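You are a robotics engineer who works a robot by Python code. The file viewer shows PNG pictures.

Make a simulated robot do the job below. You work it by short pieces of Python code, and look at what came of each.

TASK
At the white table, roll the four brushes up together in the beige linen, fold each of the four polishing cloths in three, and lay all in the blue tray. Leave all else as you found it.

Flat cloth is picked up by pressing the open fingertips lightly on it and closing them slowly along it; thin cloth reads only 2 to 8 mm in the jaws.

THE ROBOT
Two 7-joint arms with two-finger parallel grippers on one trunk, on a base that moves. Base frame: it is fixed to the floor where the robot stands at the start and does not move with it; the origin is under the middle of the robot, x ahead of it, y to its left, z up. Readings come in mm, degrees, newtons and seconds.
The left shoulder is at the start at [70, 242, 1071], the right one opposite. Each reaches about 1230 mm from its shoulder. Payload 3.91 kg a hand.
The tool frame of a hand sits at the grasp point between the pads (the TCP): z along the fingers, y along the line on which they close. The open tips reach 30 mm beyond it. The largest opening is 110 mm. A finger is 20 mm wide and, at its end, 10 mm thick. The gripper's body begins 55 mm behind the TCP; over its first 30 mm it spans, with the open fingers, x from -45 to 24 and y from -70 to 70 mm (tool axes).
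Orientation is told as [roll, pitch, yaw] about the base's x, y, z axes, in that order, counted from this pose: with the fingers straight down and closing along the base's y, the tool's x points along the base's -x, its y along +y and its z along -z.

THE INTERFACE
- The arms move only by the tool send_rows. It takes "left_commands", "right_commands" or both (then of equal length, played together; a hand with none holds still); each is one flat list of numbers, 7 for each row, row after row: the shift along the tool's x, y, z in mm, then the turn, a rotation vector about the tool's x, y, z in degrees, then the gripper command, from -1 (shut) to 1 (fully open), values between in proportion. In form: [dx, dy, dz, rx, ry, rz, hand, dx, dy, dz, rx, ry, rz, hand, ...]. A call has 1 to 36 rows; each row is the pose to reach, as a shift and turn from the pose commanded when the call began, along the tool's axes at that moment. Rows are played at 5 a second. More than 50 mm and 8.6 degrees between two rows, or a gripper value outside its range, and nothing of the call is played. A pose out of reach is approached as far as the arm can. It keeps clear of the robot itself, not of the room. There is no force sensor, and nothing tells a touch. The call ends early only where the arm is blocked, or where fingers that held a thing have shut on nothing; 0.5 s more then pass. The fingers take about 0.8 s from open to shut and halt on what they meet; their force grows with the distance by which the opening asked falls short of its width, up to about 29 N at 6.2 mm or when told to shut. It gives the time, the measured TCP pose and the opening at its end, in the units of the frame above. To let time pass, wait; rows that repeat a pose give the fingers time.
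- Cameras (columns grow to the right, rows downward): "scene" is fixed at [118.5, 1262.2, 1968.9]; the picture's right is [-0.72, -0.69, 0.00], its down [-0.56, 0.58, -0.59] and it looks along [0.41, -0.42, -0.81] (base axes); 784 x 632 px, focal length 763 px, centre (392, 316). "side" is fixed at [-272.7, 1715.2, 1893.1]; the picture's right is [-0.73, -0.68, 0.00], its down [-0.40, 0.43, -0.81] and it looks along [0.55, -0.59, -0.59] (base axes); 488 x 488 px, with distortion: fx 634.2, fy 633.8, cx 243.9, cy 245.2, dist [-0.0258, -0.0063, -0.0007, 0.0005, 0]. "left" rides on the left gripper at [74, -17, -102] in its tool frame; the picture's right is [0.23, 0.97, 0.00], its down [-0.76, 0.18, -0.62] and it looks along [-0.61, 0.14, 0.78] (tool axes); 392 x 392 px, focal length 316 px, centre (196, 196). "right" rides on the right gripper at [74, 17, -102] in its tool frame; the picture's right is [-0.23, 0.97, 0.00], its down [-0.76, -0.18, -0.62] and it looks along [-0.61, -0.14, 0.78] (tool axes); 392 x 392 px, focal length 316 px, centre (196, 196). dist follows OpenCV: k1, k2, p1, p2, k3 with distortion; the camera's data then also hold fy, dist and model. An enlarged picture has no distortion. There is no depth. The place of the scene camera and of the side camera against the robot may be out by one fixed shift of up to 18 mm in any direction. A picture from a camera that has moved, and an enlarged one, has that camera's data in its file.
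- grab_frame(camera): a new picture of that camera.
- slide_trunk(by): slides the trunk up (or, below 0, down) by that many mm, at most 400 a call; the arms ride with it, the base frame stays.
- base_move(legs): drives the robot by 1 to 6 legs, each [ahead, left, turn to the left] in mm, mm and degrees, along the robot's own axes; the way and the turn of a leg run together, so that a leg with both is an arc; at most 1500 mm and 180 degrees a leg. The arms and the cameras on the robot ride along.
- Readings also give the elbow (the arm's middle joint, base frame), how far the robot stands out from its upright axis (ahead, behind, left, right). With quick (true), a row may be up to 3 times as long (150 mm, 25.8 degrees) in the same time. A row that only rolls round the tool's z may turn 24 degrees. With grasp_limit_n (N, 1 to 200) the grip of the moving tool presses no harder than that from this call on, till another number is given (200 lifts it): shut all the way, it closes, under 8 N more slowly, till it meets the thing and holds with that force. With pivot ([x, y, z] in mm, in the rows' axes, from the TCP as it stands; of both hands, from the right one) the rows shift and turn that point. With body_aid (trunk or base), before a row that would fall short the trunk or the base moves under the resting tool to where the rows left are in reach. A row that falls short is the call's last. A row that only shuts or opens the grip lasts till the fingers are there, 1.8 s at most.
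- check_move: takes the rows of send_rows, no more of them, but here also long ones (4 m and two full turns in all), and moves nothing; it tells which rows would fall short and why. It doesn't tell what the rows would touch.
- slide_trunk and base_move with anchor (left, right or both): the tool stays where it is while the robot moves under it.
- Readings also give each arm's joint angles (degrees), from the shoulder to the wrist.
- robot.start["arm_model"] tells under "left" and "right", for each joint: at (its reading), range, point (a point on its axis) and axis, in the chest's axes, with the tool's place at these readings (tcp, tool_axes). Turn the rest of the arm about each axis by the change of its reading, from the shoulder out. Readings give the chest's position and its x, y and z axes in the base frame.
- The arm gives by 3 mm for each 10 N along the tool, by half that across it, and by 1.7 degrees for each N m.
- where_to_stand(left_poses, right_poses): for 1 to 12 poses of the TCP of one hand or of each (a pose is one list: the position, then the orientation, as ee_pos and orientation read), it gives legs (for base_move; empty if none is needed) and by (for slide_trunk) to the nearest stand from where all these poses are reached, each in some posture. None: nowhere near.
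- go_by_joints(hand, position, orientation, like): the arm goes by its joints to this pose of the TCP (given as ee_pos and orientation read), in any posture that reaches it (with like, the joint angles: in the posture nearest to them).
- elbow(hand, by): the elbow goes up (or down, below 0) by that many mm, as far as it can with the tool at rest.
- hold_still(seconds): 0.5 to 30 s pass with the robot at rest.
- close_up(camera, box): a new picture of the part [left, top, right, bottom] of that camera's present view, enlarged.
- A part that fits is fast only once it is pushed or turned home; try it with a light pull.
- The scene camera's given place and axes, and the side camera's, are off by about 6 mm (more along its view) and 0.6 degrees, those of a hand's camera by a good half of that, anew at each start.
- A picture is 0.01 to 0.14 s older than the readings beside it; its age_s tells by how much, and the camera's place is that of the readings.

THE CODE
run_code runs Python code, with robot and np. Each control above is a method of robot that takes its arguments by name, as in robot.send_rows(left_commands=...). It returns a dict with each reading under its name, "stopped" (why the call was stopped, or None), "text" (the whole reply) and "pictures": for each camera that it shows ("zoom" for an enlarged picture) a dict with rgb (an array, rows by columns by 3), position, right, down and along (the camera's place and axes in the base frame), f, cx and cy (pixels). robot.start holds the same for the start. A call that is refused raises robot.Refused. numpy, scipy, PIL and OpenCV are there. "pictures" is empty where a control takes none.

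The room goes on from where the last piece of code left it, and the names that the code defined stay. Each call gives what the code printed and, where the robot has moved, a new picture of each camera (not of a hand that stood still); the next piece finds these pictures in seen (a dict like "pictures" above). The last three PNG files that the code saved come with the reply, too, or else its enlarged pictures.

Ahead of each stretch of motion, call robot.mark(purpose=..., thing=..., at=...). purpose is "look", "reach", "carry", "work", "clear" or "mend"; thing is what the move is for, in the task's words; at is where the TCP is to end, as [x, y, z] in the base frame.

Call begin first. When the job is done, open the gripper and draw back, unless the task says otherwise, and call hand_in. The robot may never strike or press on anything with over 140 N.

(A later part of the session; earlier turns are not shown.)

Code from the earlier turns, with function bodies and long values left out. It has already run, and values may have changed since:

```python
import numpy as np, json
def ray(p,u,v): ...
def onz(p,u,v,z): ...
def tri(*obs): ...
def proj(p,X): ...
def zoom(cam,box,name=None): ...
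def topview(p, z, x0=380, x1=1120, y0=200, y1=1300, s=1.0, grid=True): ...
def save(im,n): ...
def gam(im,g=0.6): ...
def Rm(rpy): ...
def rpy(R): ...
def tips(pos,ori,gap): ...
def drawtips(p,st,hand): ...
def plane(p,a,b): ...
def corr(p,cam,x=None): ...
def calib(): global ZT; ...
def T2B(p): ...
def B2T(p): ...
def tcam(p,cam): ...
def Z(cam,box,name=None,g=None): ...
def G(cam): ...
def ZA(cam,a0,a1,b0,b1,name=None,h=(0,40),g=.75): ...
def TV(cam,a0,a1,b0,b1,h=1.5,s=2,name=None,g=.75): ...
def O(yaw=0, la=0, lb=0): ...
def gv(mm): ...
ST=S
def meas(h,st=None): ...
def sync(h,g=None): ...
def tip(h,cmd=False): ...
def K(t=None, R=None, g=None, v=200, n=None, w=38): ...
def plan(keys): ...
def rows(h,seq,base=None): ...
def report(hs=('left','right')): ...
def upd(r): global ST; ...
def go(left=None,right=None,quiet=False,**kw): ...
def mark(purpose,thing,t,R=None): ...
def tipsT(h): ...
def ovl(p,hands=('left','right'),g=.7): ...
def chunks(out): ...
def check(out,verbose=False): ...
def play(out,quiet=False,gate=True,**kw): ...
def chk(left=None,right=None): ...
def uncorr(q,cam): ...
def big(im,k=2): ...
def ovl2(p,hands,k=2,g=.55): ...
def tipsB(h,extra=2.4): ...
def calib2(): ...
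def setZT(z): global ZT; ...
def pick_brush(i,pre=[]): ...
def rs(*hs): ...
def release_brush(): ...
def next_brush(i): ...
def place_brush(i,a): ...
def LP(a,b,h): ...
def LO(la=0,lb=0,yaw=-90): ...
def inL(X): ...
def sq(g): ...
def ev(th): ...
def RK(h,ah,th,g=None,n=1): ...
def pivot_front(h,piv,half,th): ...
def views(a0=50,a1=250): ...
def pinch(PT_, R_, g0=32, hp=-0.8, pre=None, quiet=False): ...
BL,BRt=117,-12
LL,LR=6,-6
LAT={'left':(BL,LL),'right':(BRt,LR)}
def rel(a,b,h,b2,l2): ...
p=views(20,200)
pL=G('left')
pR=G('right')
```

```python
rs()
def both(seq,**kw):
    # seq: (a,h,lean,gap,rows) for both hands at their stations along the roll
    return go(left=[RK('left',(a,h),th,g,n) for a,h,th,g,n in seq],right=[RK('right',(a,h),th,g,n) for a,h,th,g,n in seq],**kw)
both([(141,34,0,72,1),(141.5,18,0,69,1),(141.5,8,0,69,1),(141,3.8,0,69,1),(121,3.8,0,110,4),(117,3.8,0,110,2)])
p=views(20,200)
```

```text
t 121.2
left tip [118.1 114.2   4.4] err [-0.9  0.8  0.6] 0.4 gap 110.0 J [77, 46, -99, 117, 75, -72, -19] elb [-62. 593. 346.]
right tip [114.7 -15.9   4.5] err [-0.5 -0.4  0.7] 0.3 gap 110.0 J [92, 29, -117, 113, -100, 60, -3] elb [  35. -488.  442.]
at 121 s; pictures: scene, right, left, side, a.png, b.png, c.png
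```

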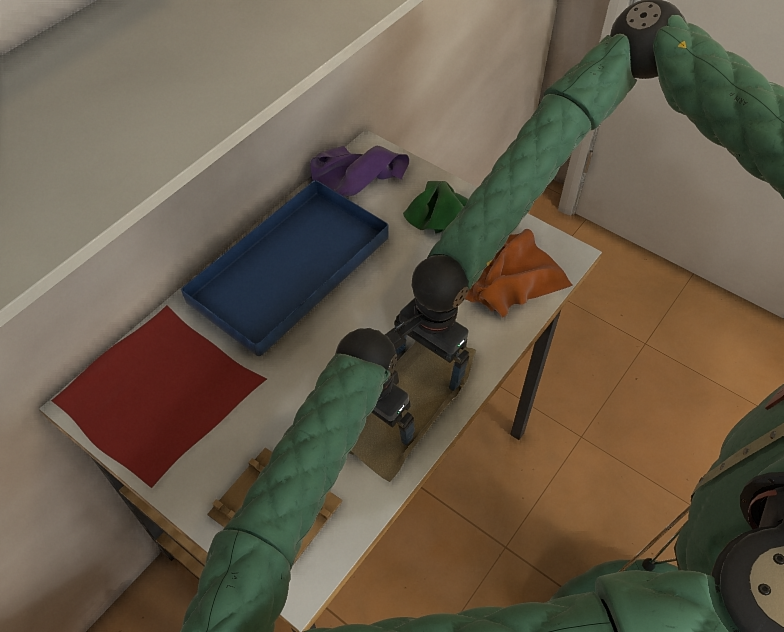

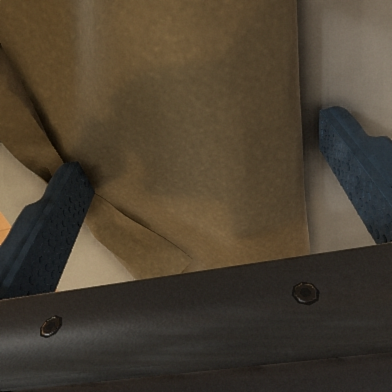

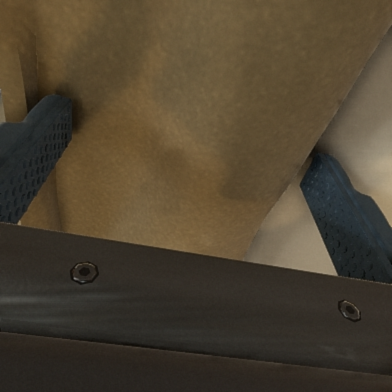

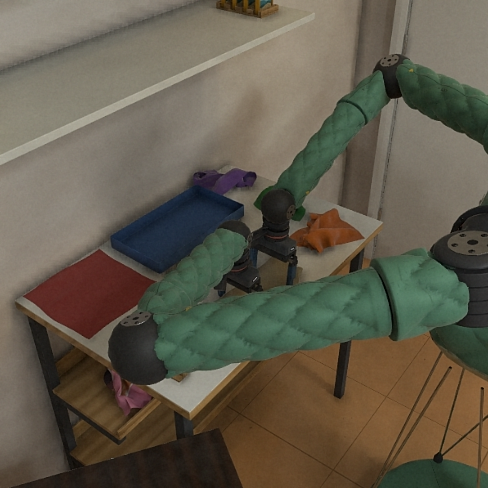

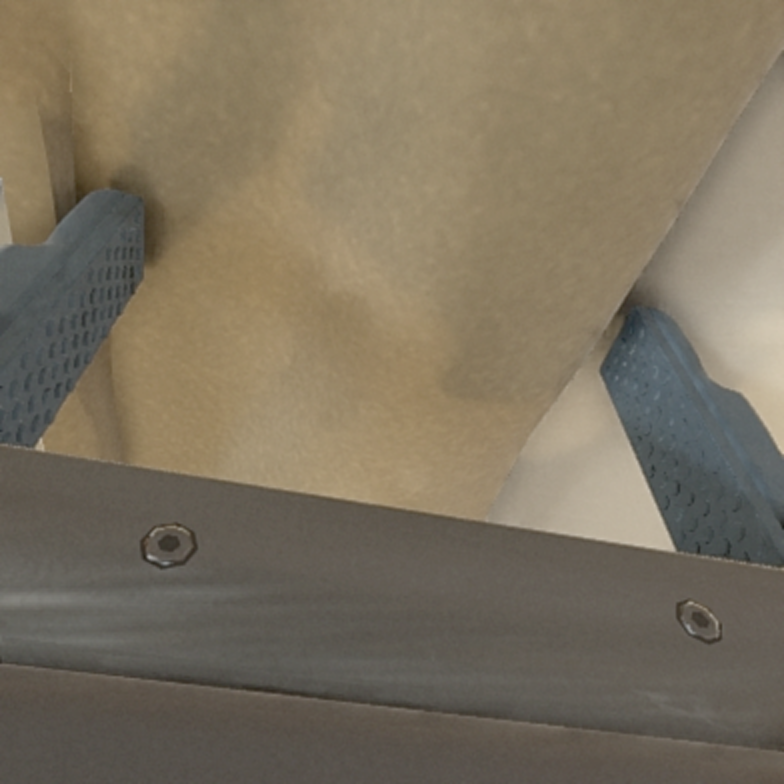

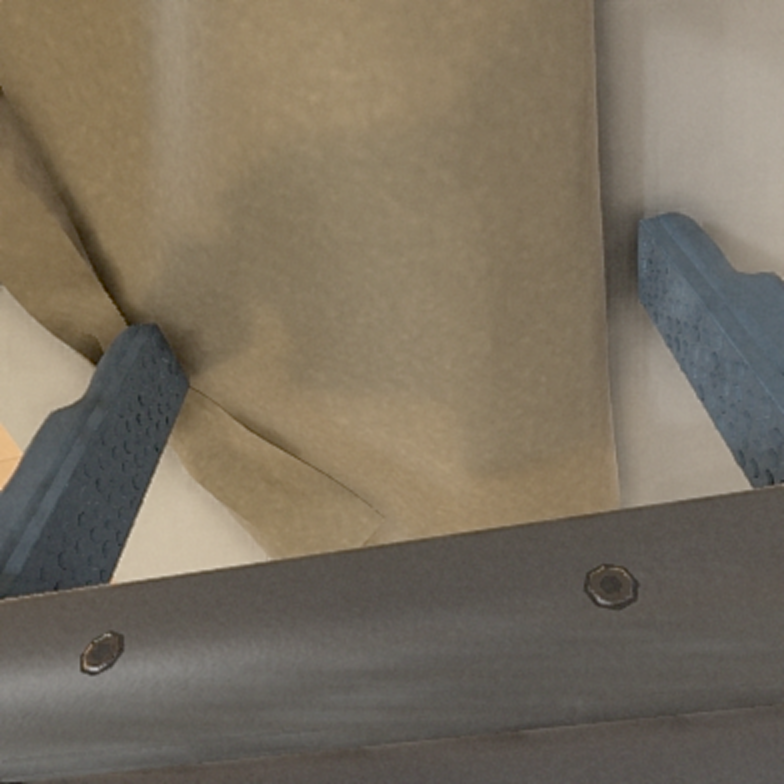

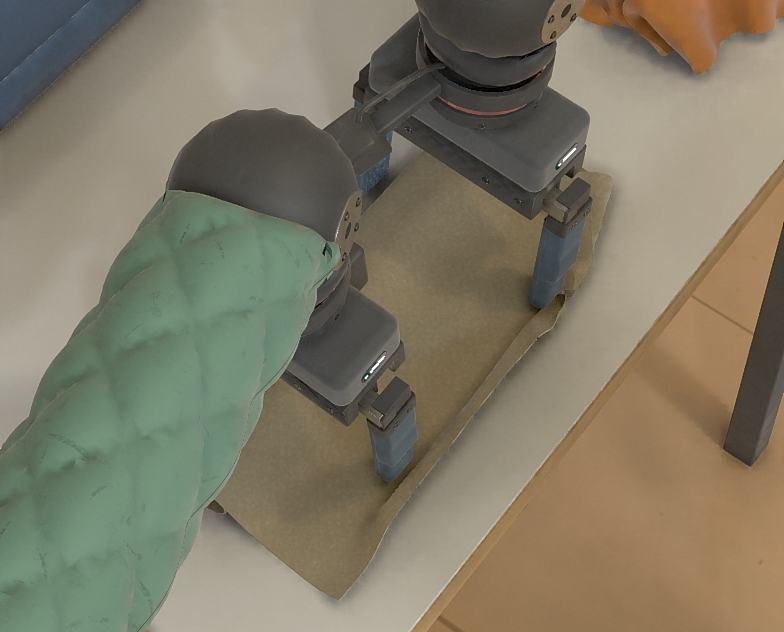

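```python
def rear_at(a,h,th,g):
    u_,f=ev(th);c=np.array([a,h])+f*(g/2+10);return (c[0],c[1]+1,th,g)
both([(*rear_at(51,2.6,-7,110),1),(*rear_at(48,2.4,-14,110),1),(*rear_at(38,2.2,-15,110),1),(*rear_at(25,2.2,-15,110),2),
      (*rear_at(30,14,-13,110),1),(*rear_at(55,20,-8,100),1),(*rear_at(82,18,-3,82),1),(138,18,0,74,1)])
p=views(20,200)
```

```text
t 123.7
left tip [138.8 112.8  19.1] err [-1.3 -0.1  1.1] 0.3 gap 74.2 J [79, 45, -100, 115, 77, -72, -20] elb [-54. 587. 360.]
right tip [135.1 -16.3  18.5] err [-1.3 -0.2  0.5] 0.3 gap 74.2 J [93, 29, -116, 112, -97, 60, -5] elb [  35. -486.  454.]
at 124 s; pictures: scene, right, left, side, a.png, b.png, c.png
```

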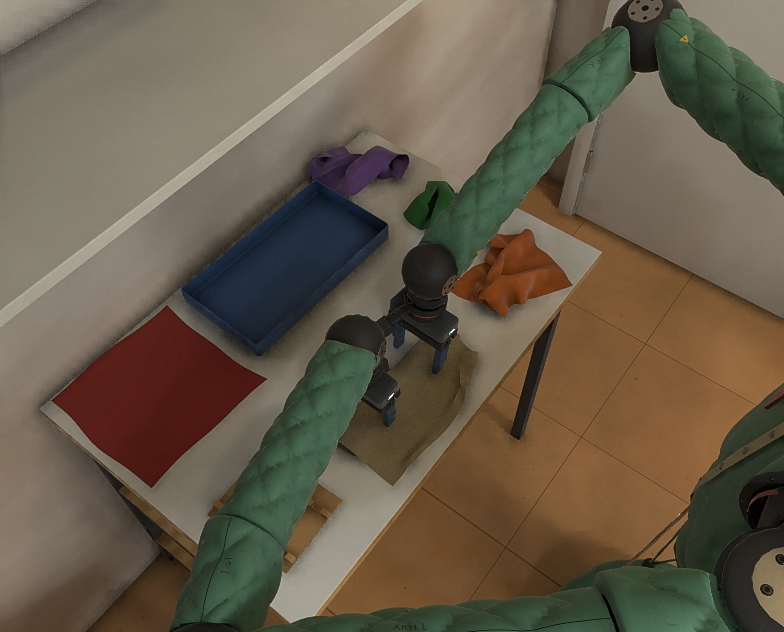

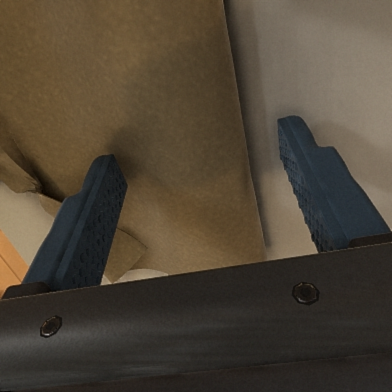

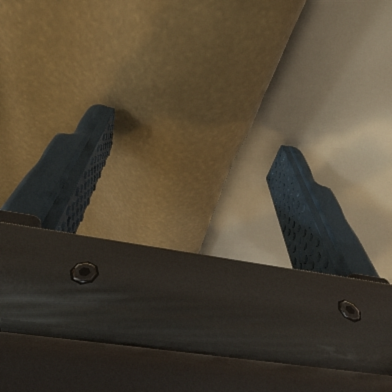

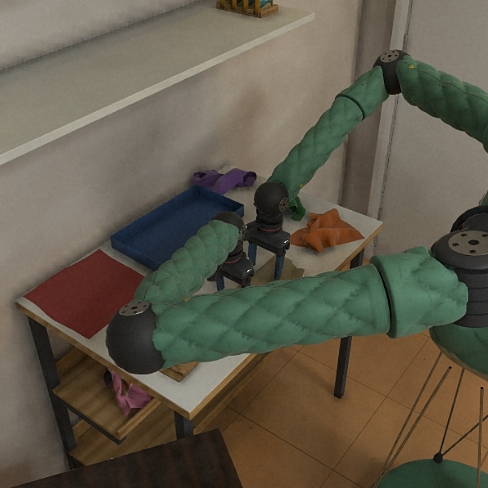

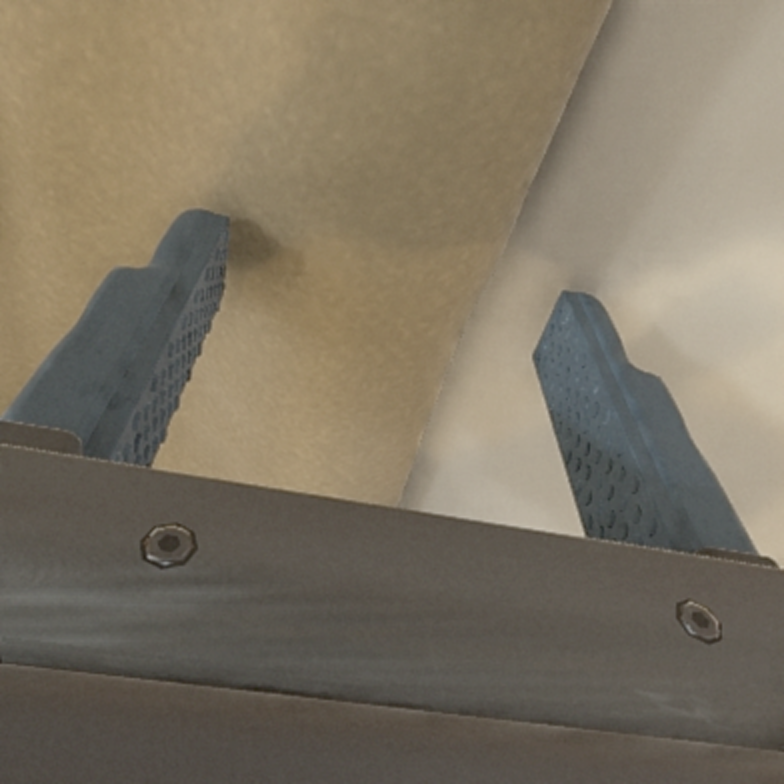

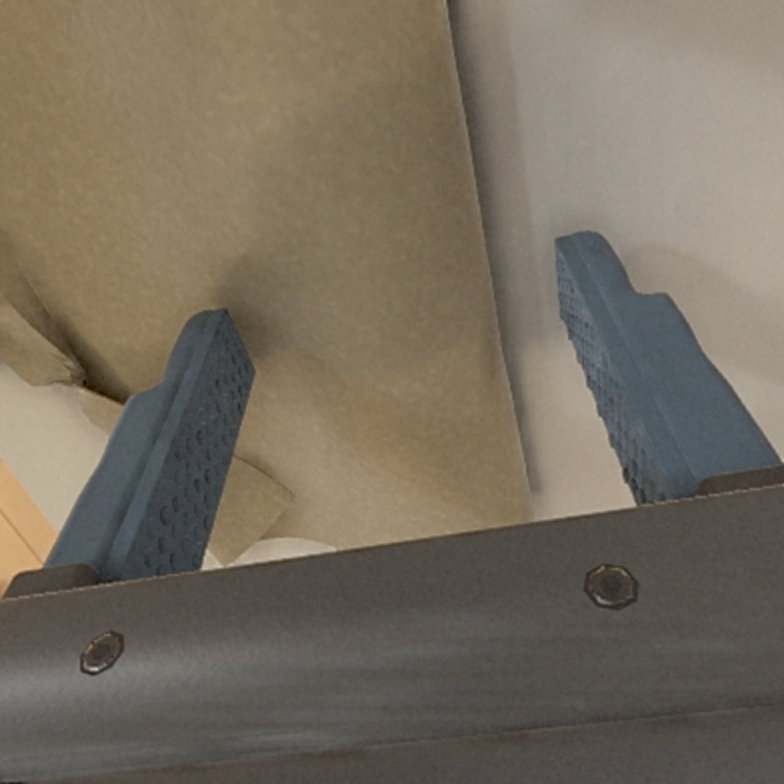

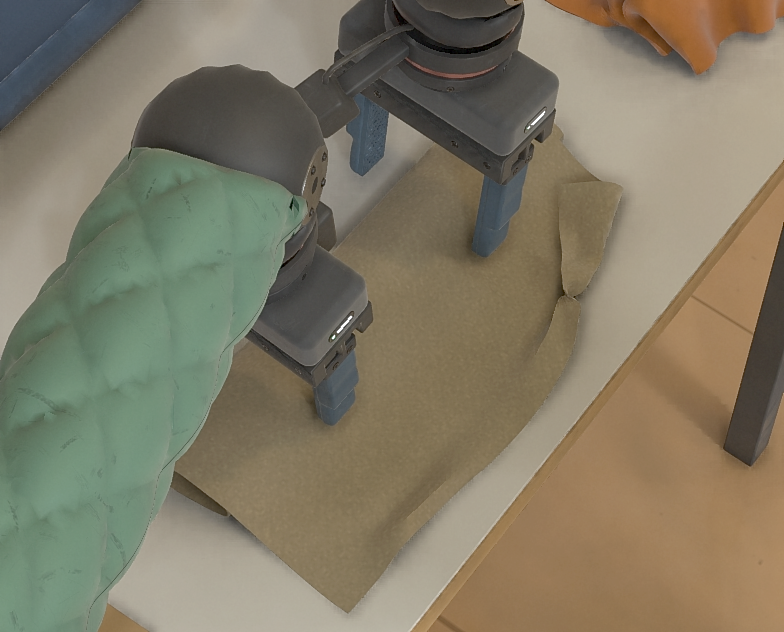

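```python
pL=G('left');pR=G('right')
fr_=[inL(onz(pL,*uv,10)) for uv in[(305,0),(245,138),(200,254)]]+[inL(onz(pR,*uv,10)) for uv in[(223,0),(246,140),(264,258)]]
print(fr_,'rear',inL(onz(p,227,516,3)),'edge',inL(onz(p,349,612,1)),inL(onz(p,500,462,1)))
rs()
c=131.5
both([(c,14,0,72,1),(c-.5,7,0,70,1),(c-.5,2.5,0,70,1),(c-.5,1.2,0,69,1)],quiet=True,grasp_limit_n=12)
mark('work','brushes rolled in the beige linen',LP(125,BL,1),LO(0,LL))
both([(c-7,1.2,0,40,6),(c-10,1.2,0,22,3),(c-10,1.3,0,22,2)])
p=views(20,200)
```

```text
[array([161.2, 181.6,  10. ]), array([159.9, 121.1,  10. ]), array([161.4,  21.5,  10. ]), array([160.2,  46.2,  10. ]), array([161. , -13.5,  10. ]), array([161.2, -93.2,  10. ])] rear [105.6 193.6   3. ] edge [ 24.8 194.2   1. ] [15.9 80.5  1. ]
t 127.9
left tip [124.3 113.9   1.6] err [0.8 0.5 0.3] 0.2 gap 30.0 J [77, 45, -100, 116, 75, -71, -19] elb [-59. 589. 350.]
right tip [120.3 -15.6   2. ] err [ 0.5 -0.   0.7] 0.3 gap 29.7 J [92, 28, -118, 112, -99, 58, -3] elb [  37. -484.  446.]
at 128 s; pictures: scene, right, left, side, a.png, b.png, c.png
```

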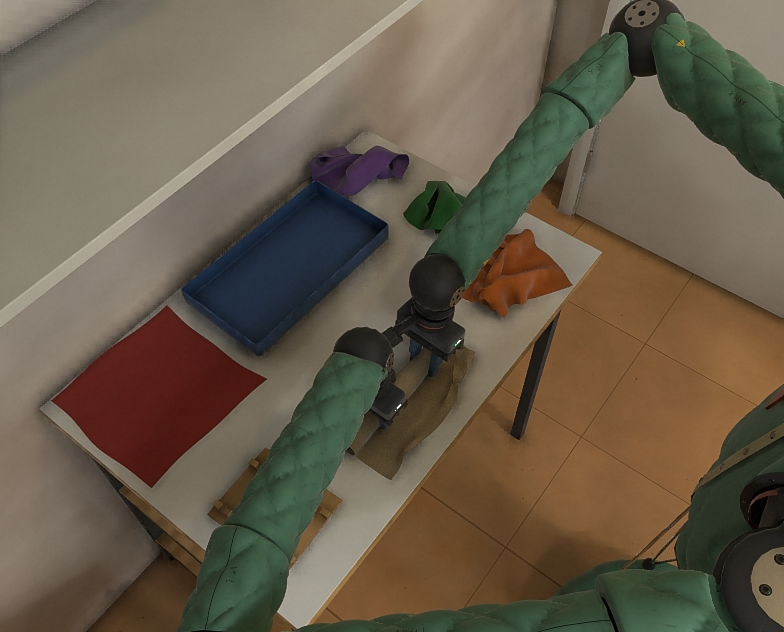

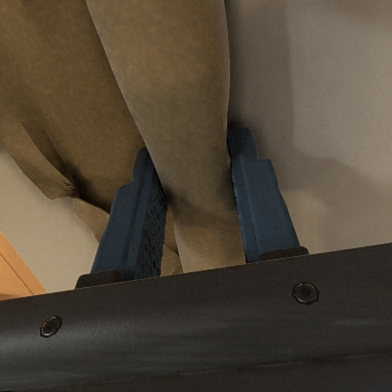

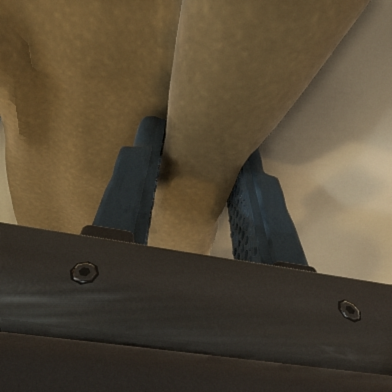

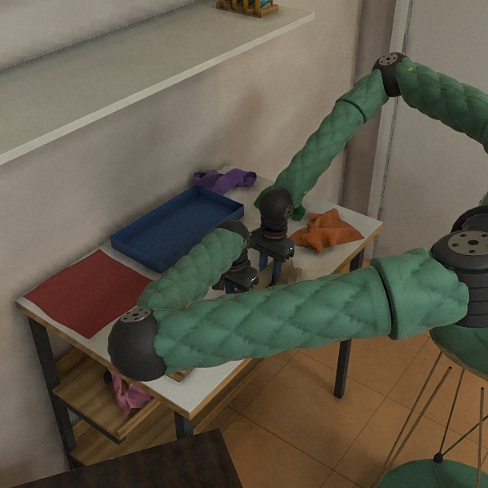

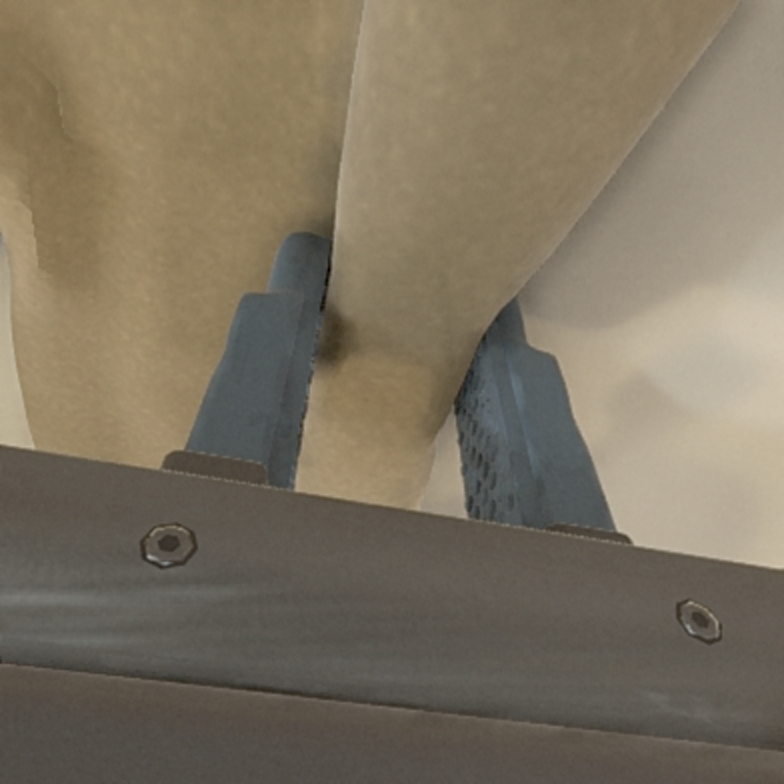

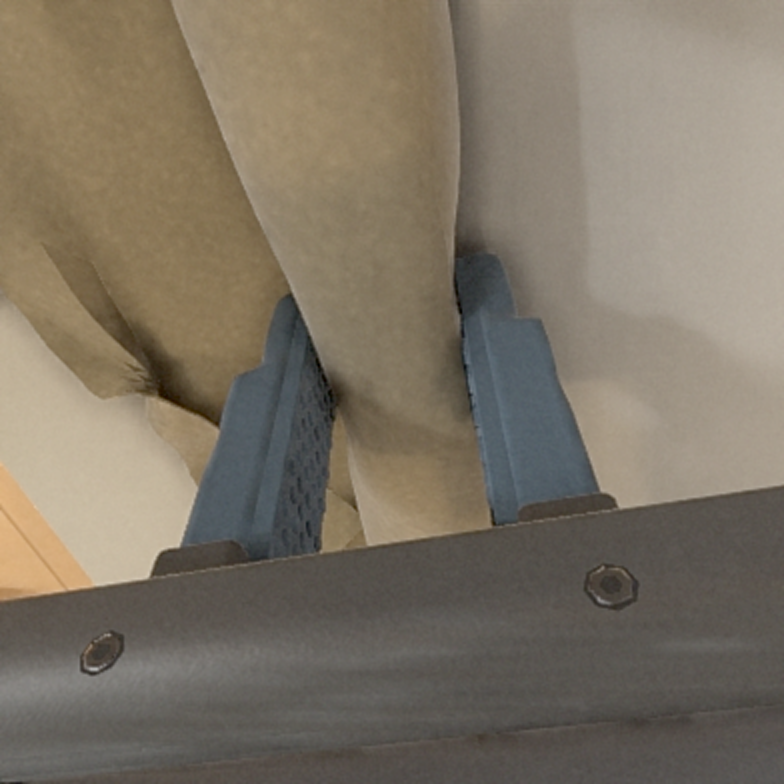

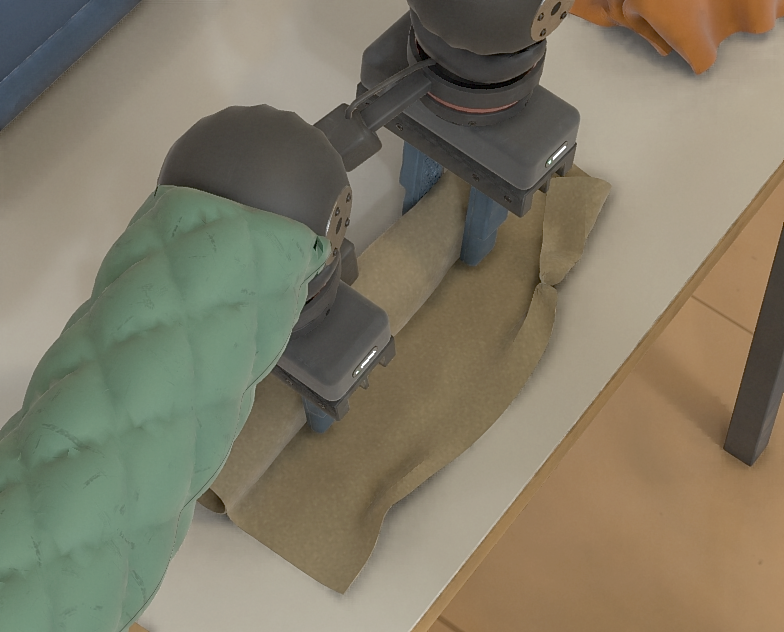

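```python
both([(122,5,0,22,1),(124,14,0,22,1),(128,28,2,22,1)])
assert min(ST['left_finger_gap'],ST['right_finger_gap'])>24
both([(136,48,5,22,1),(150,72,9,22,1),(168,92,13,22,1),(185,104,16,22,1),(195,108,18,22,1)])
p=ZA('scene',100,260,-120,200,'c.png',h=(0,140),g=.65)
save(big(gam(G('left')['rgb'],.6)),'a.png');save(big(gam(G('right')['rgb'],.6)),'b.png')
```

```text
t 129.3
left tip [130.5 113.8  27.9] err [ 0.5  0.6 -0.1] 0.2 gap 26.6 J [79, 45, -98, 115, 79, -74, -20] elb [-56. 589. 360.]
right tip [126.5 -15.5  28.4] err [0.3 0.3 0.4] 0.4 gap 26.6 J [94, 29, -116, 112, -94, 60, -6] elb [  34. -488.  458.]
t 130.9
left tip [197.1 112.  108.1] err [0.  0.6 0.1] 0.3 gap 26.6 J [84, 40, -94, 100, 102, -87, -31] elb [-17. 547. 394.]
right tip [192.9 -17.5 108.2] err [-0.3  0.2  0.2] 0.2 gap 26.6 J [95, 28, -109, 98, -69, 74, -24] elb [  40. -475.  472.]
at 132 s; pictures: scene, right, left, side, c.png, a.png, b.png
```

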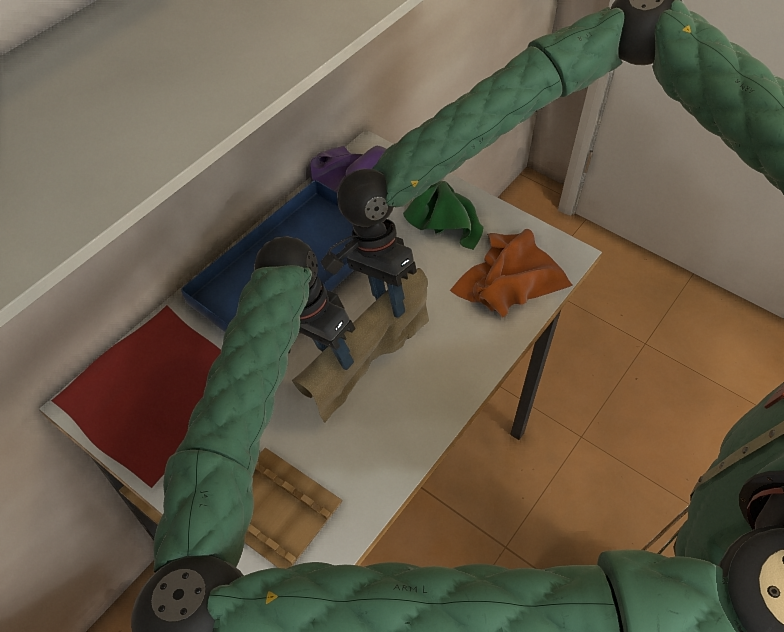

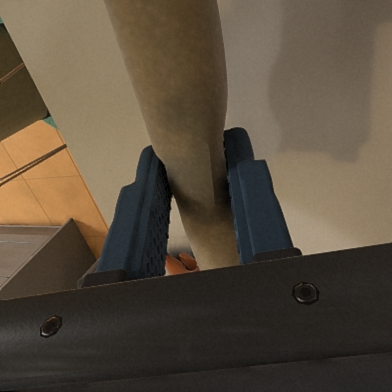

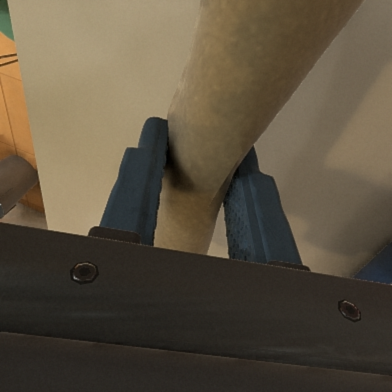

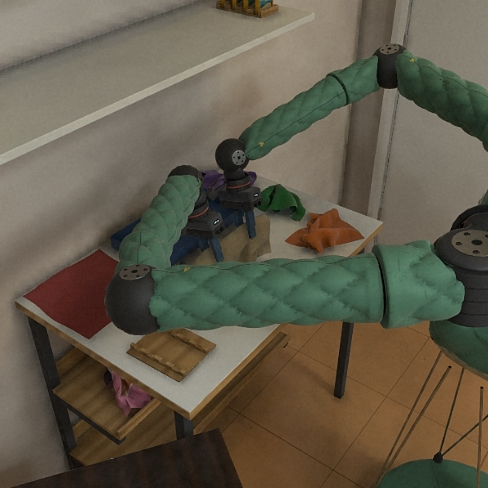

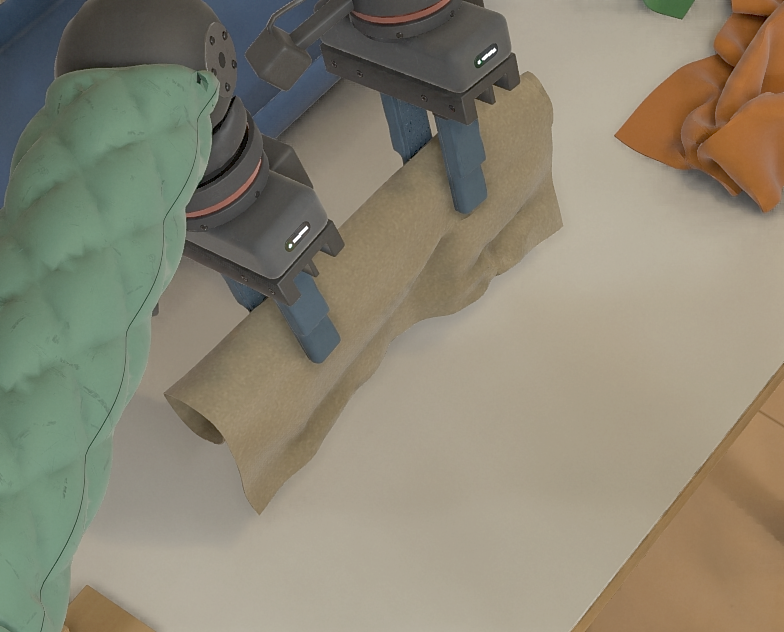

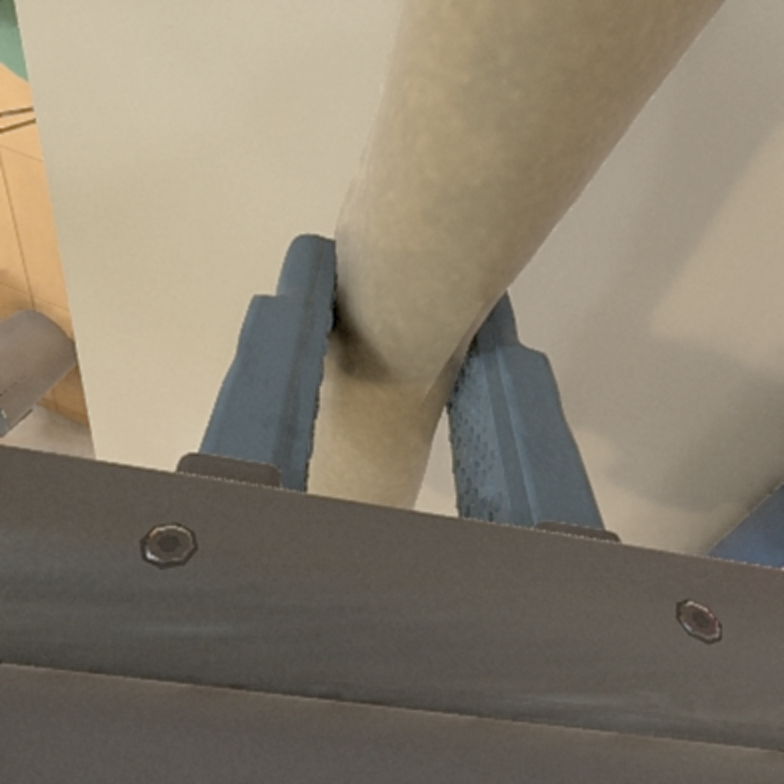

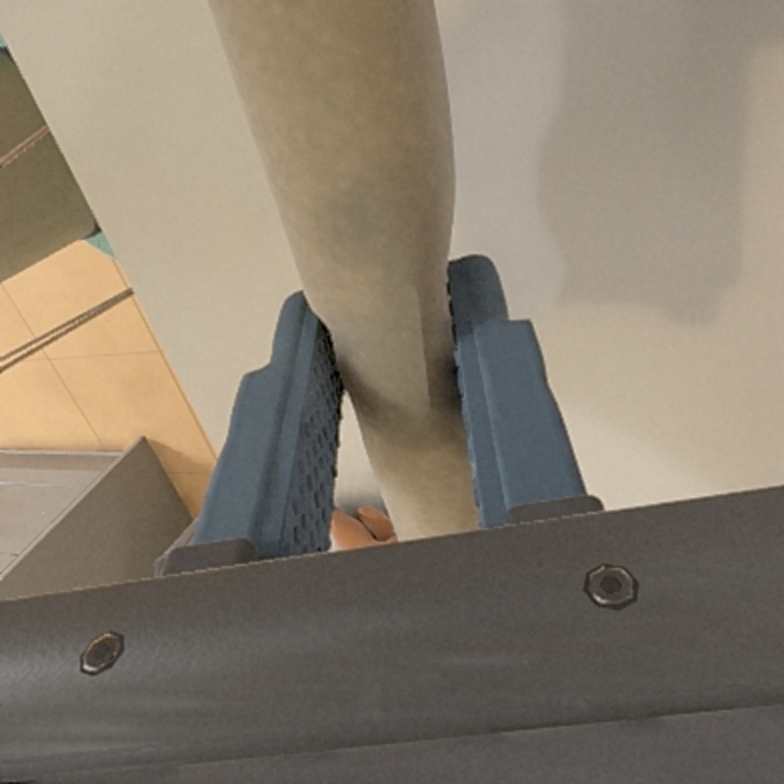

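```python
mark('carry','roll of brushes, to the free strip of table',[268,363,23],LO(55,LL))
r=robot.base_move(legs=[[80,155,0]]);upd(r);print(r['stopped'],B2T(list(r['robot x, y, heading'][:2])+[0]),r['robot x, y, heading'])
rs();report()
def DK(h,a,hh,th,g=None,n=1,bc=290):
    b,l=LAT[h];return K([a,b-44+bc,hh],O(-90,th,l),g=g,n=n)
seq=[(300,106,26,225,1),(322,100,34,255,1),(336,88,42,280,1),(338,72,49,290,1),(324,52,54,290,1),(304,37,55,290,1),(284,28,55,290,1),(272,24.5,55,290,1),(266,23,55,290,1)]
L=[DK('left',a,h,th,None,n,bc) for a,h,th,bc,n in seq];Rr=[DK('right',a,h,th,None,n,bc) for a,h,th,bc,n in seq]
chk(left=L,right=Rr)
```

```text
None [-447.15324967  143.49367166 -800.5       ] [-13.3, 797.5, 6.5]
left tip [276.  268.8 107.4] err [0. 0. 0.] 0.0 gap 26.6 J [84, 40, -94, 100, 102, -87, -31] elb [ 61. 703. 394.]
right tip [272.  139.5 107.8] err [0. 0. 0.] 0.0 gap 26.3 J [95, 28, -109, 98, -69, 74, -24] elb [ 120. -320.  472.]
9 rows: every row is in reach
at 138 s; pictures: scene, right, left, side
```

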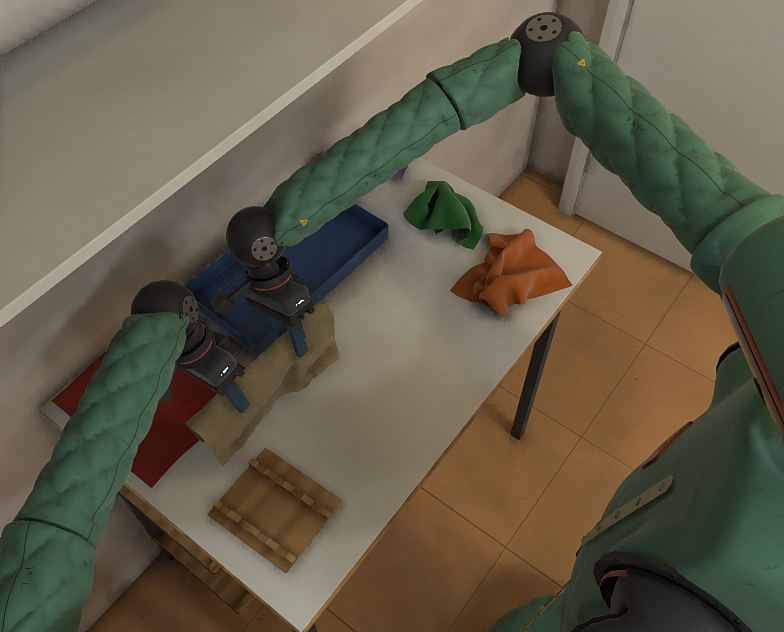

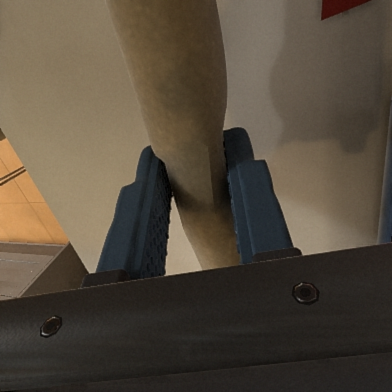

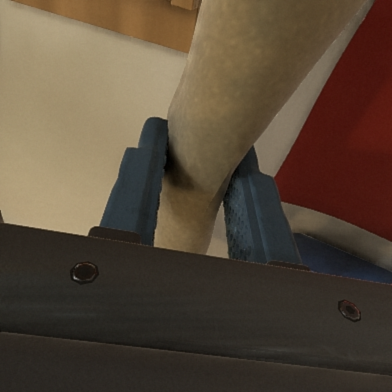

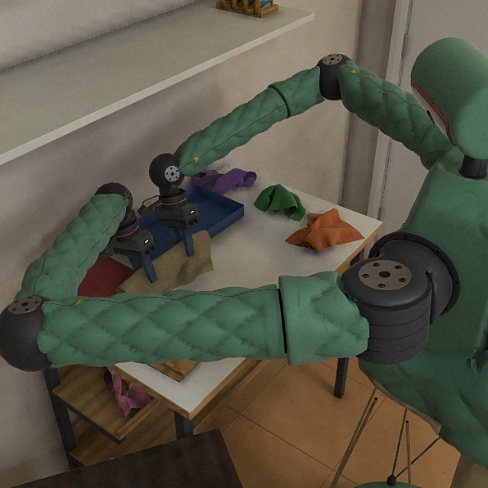

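```python
ps=G('scene');pd=G('side')
print(tri((ps,339,357),(pd,214,270)),[onz(ps,222,464,h).round() for h in(25,35,45)])
go(left=L[:4],right=Rr[:4])
p=ZA('scene',230,360,120,460,'a.png',h=(0,100),g=.65)
```

```text
(array([239.4,  70.2,  29.4]), [1.4, 1.4]) [array([262., 337.,  25.]), array([257., 339.,  35.]), array([252., 342.,  45.])]
t 142.4
left tip [337.6 363.3  72.8] err [-0.4  0.3  0.8] 0.2 gap 26.3 J [80, 33, -98, 70, 122, -109, -48] elb [ 89. 652. 362.]
right tip [337.9 233.6  72.8] err [-0.1 -0.4  0.9] 0.4 gap 26.3 J [83, 8, -104, 59, -47, 100, -39] elb [ 161. -141.  370.]
at 143 s; pictures: scene, right, left, side, a.png
```

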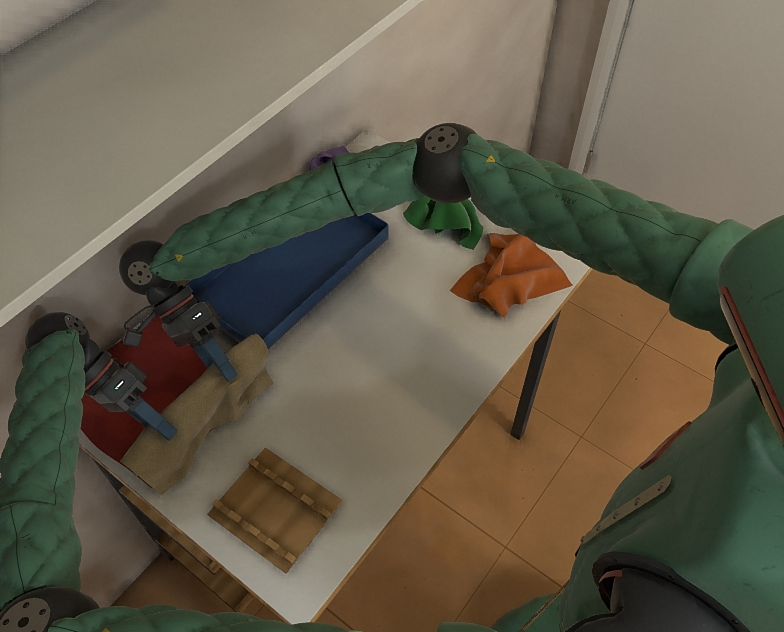

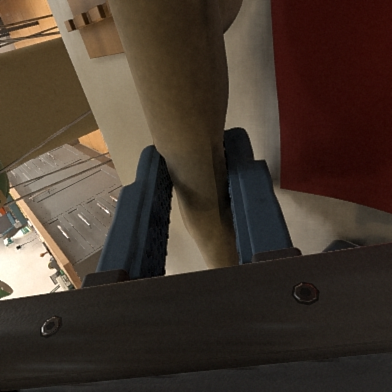

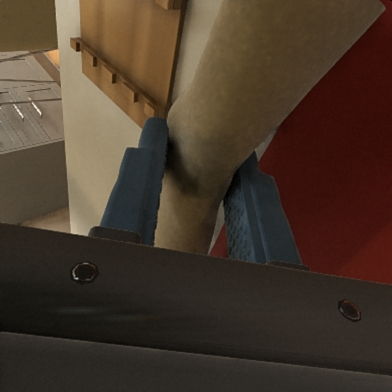

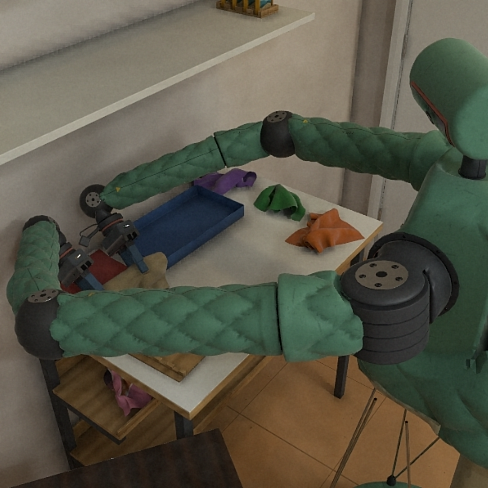

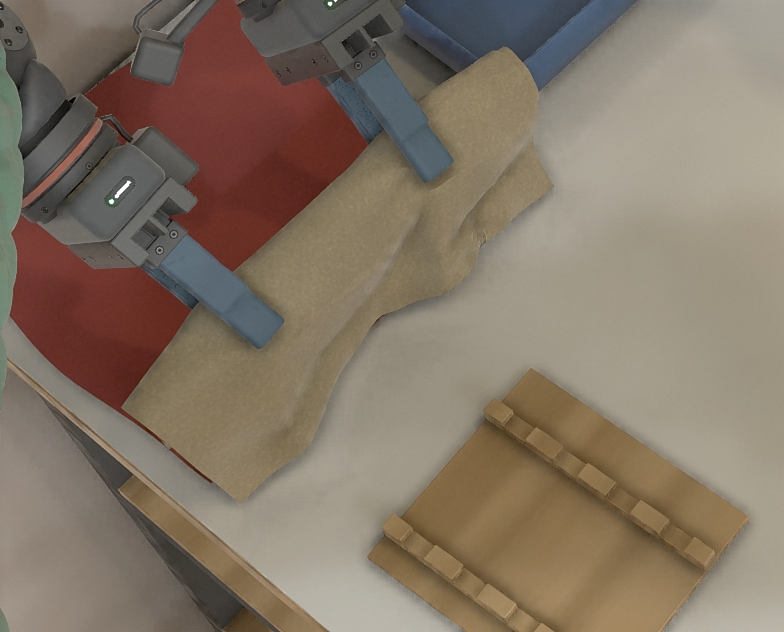

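```python
rs()
seq=[(331,62,53,290,1),(318,51,55,290,1),(302,40,55,290,1),(286,31,55,290,1),(274,26,55,290,1),(267,24,55,290,1)]
go(left=[DK('left',a,h,th,None,n,bc) for a,h,th,bc,n in seq],right=[DK('right',a,h,th,None,n,bc) for a,h,th,bc,n in seq])
p=ZA('scene',220,340,120,460,'c.png',h=(0,70),g=.65)
save(big(gam(G('left')['rgb'],.6)),'a.png');save(big(gam(G('right')['rgb'],.6)),'b.png')
```

```text
t 146.6
left tip [266.7 362.7  23.9] err [-0.3 -0.4 -0.1] 0.3 gap 26.3 J [79, 36, -104, 77, 126, -106, -46] elb [ 73. 673. 348.]
right tip [266.7 233.5  24.3] err [-0.3 -0.4  0.3] 0.5 gap 26.3 J [79, 11, -106, 66, -45, 97, -35] elb [ 152. -165.  336.]
at 148 s; pictures: scene, right, left, side, c.png, a.png, b.png
```

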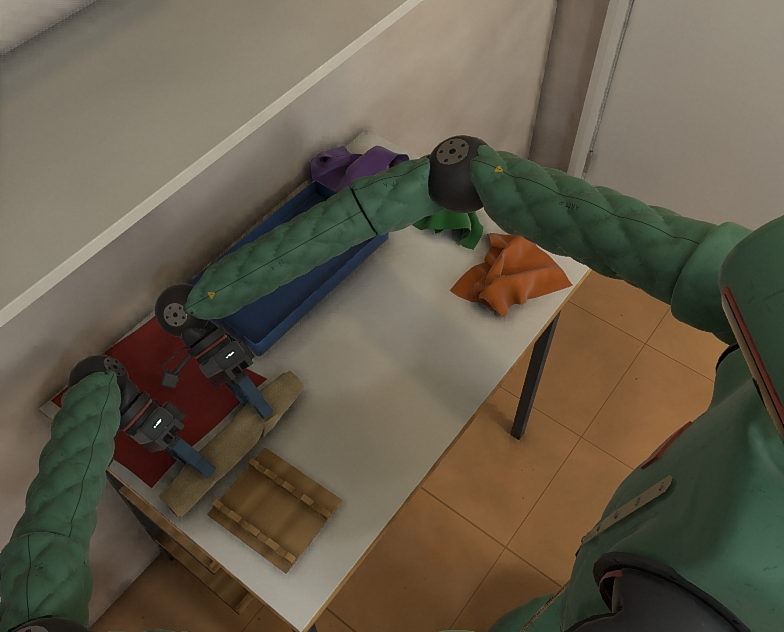

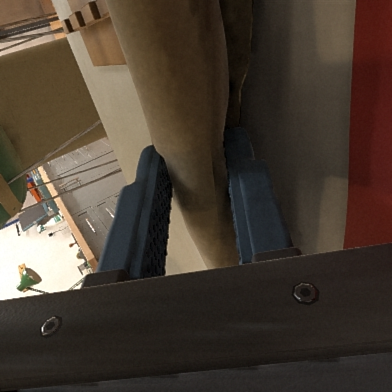

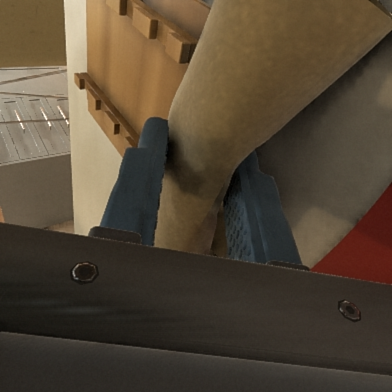

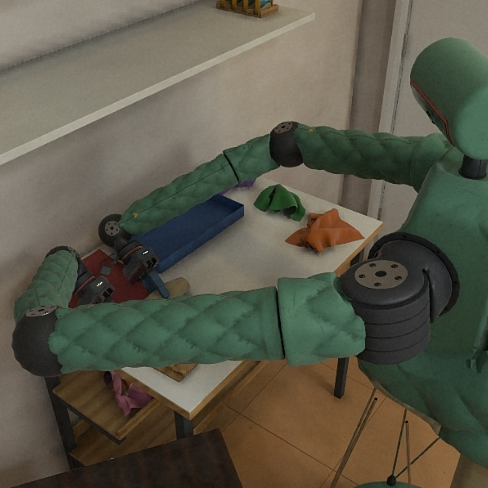

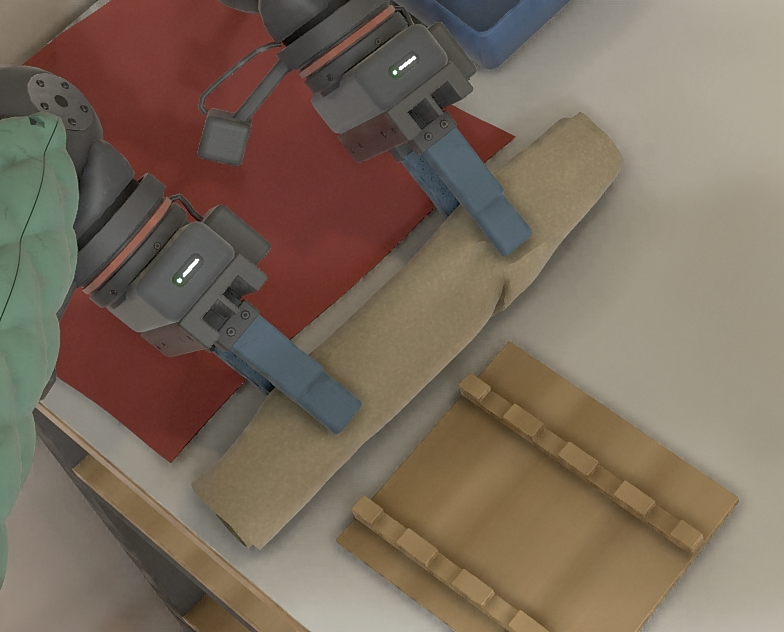

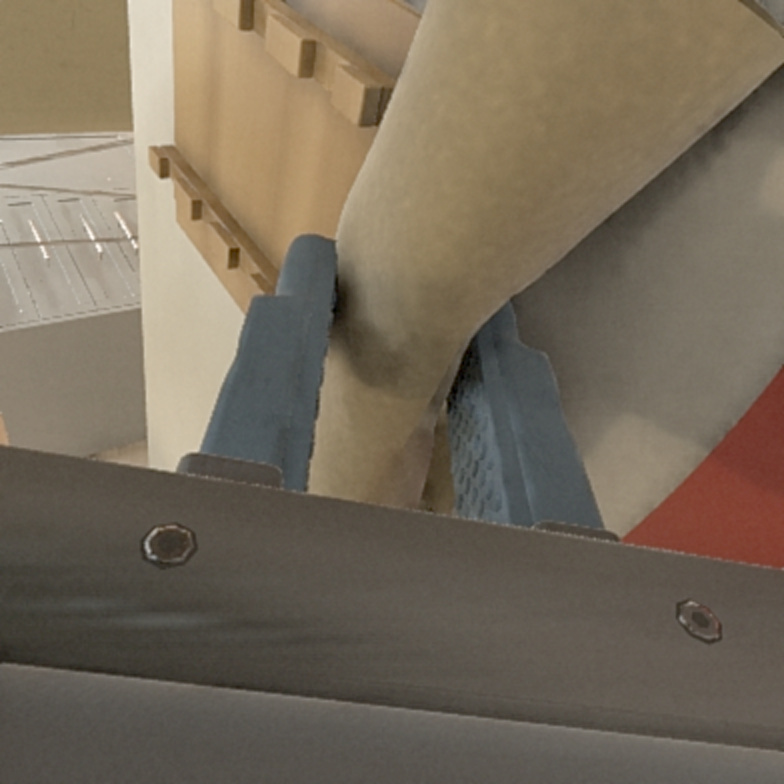

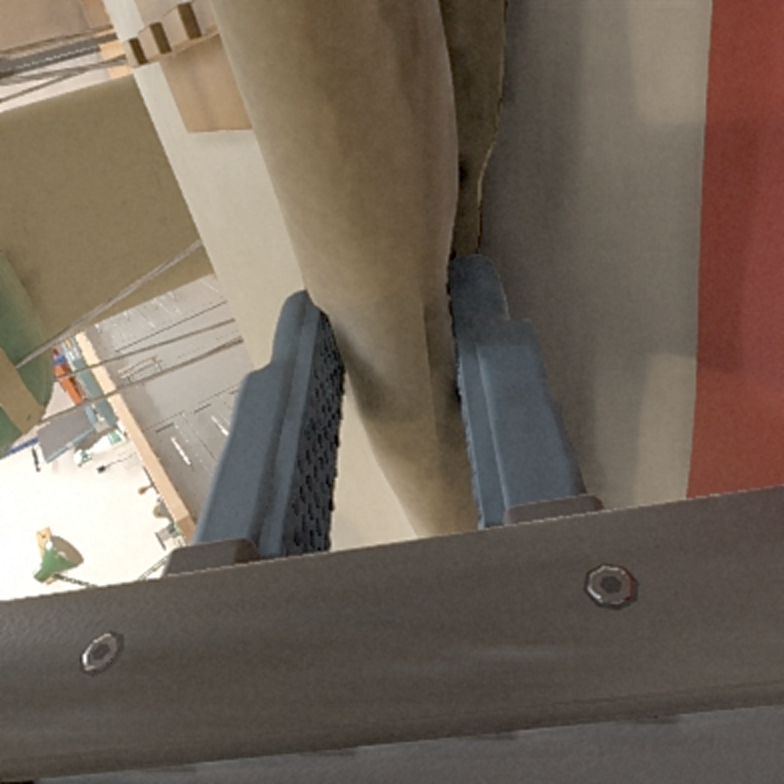

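```python
mark('clear','roll of brushes in the beige linen',[300,363,55],O(-90,50,LL))
def rel2(h,b2):
    b,l=LAT[h];b=b-44+290
    return [K([263,b,29],g=38,n=1),K([261.5,b,31],g=44,n=1),K([270,b,36],n=1),K([283,b,44],n=1),K([305,b,60],O(-90,52,l),n=1)]
go(left=rel2('left',382),right=rel2('right',218),quiet=True,grasp_limit_n=200)
mark('reach','near edge of the red cloth',[355,382,1],O(-90))
go(left=[K([335,372,72],O(-90,30,3),38),K([354,382,45],O(-92),36)],right=[K([333,226,72],O(-90,30,-3),38),K([350,218,45],O(-92),36)])
TV('left',230,430,250,470,h=1,s=3.5,name='a.png');TV('right',230,430,100,320,h=1,s=3.5,name='b.png');p=ZA('scene',220,360,120,460,'c.png',h=(0,50),g=.65)
```

```text
t 151.6
left tip [354.  381.9  44.7] err [-0.  -0.2 -0.3] 0.3 gap 35.3 J [88, 45, -106, 98, 85, -73, -38] elb [ 32. 743. 422.]
right tip [349.3 218.   45. ] err [-0.5  0.   0. ] 0.3 gap 35.3 J [95, 15, -116, 88, -84, 65, -17] elb [ 156. -204.  476.]
at 152 s; pictures: scene, right, left, side, a.png, b.png, c.png
```

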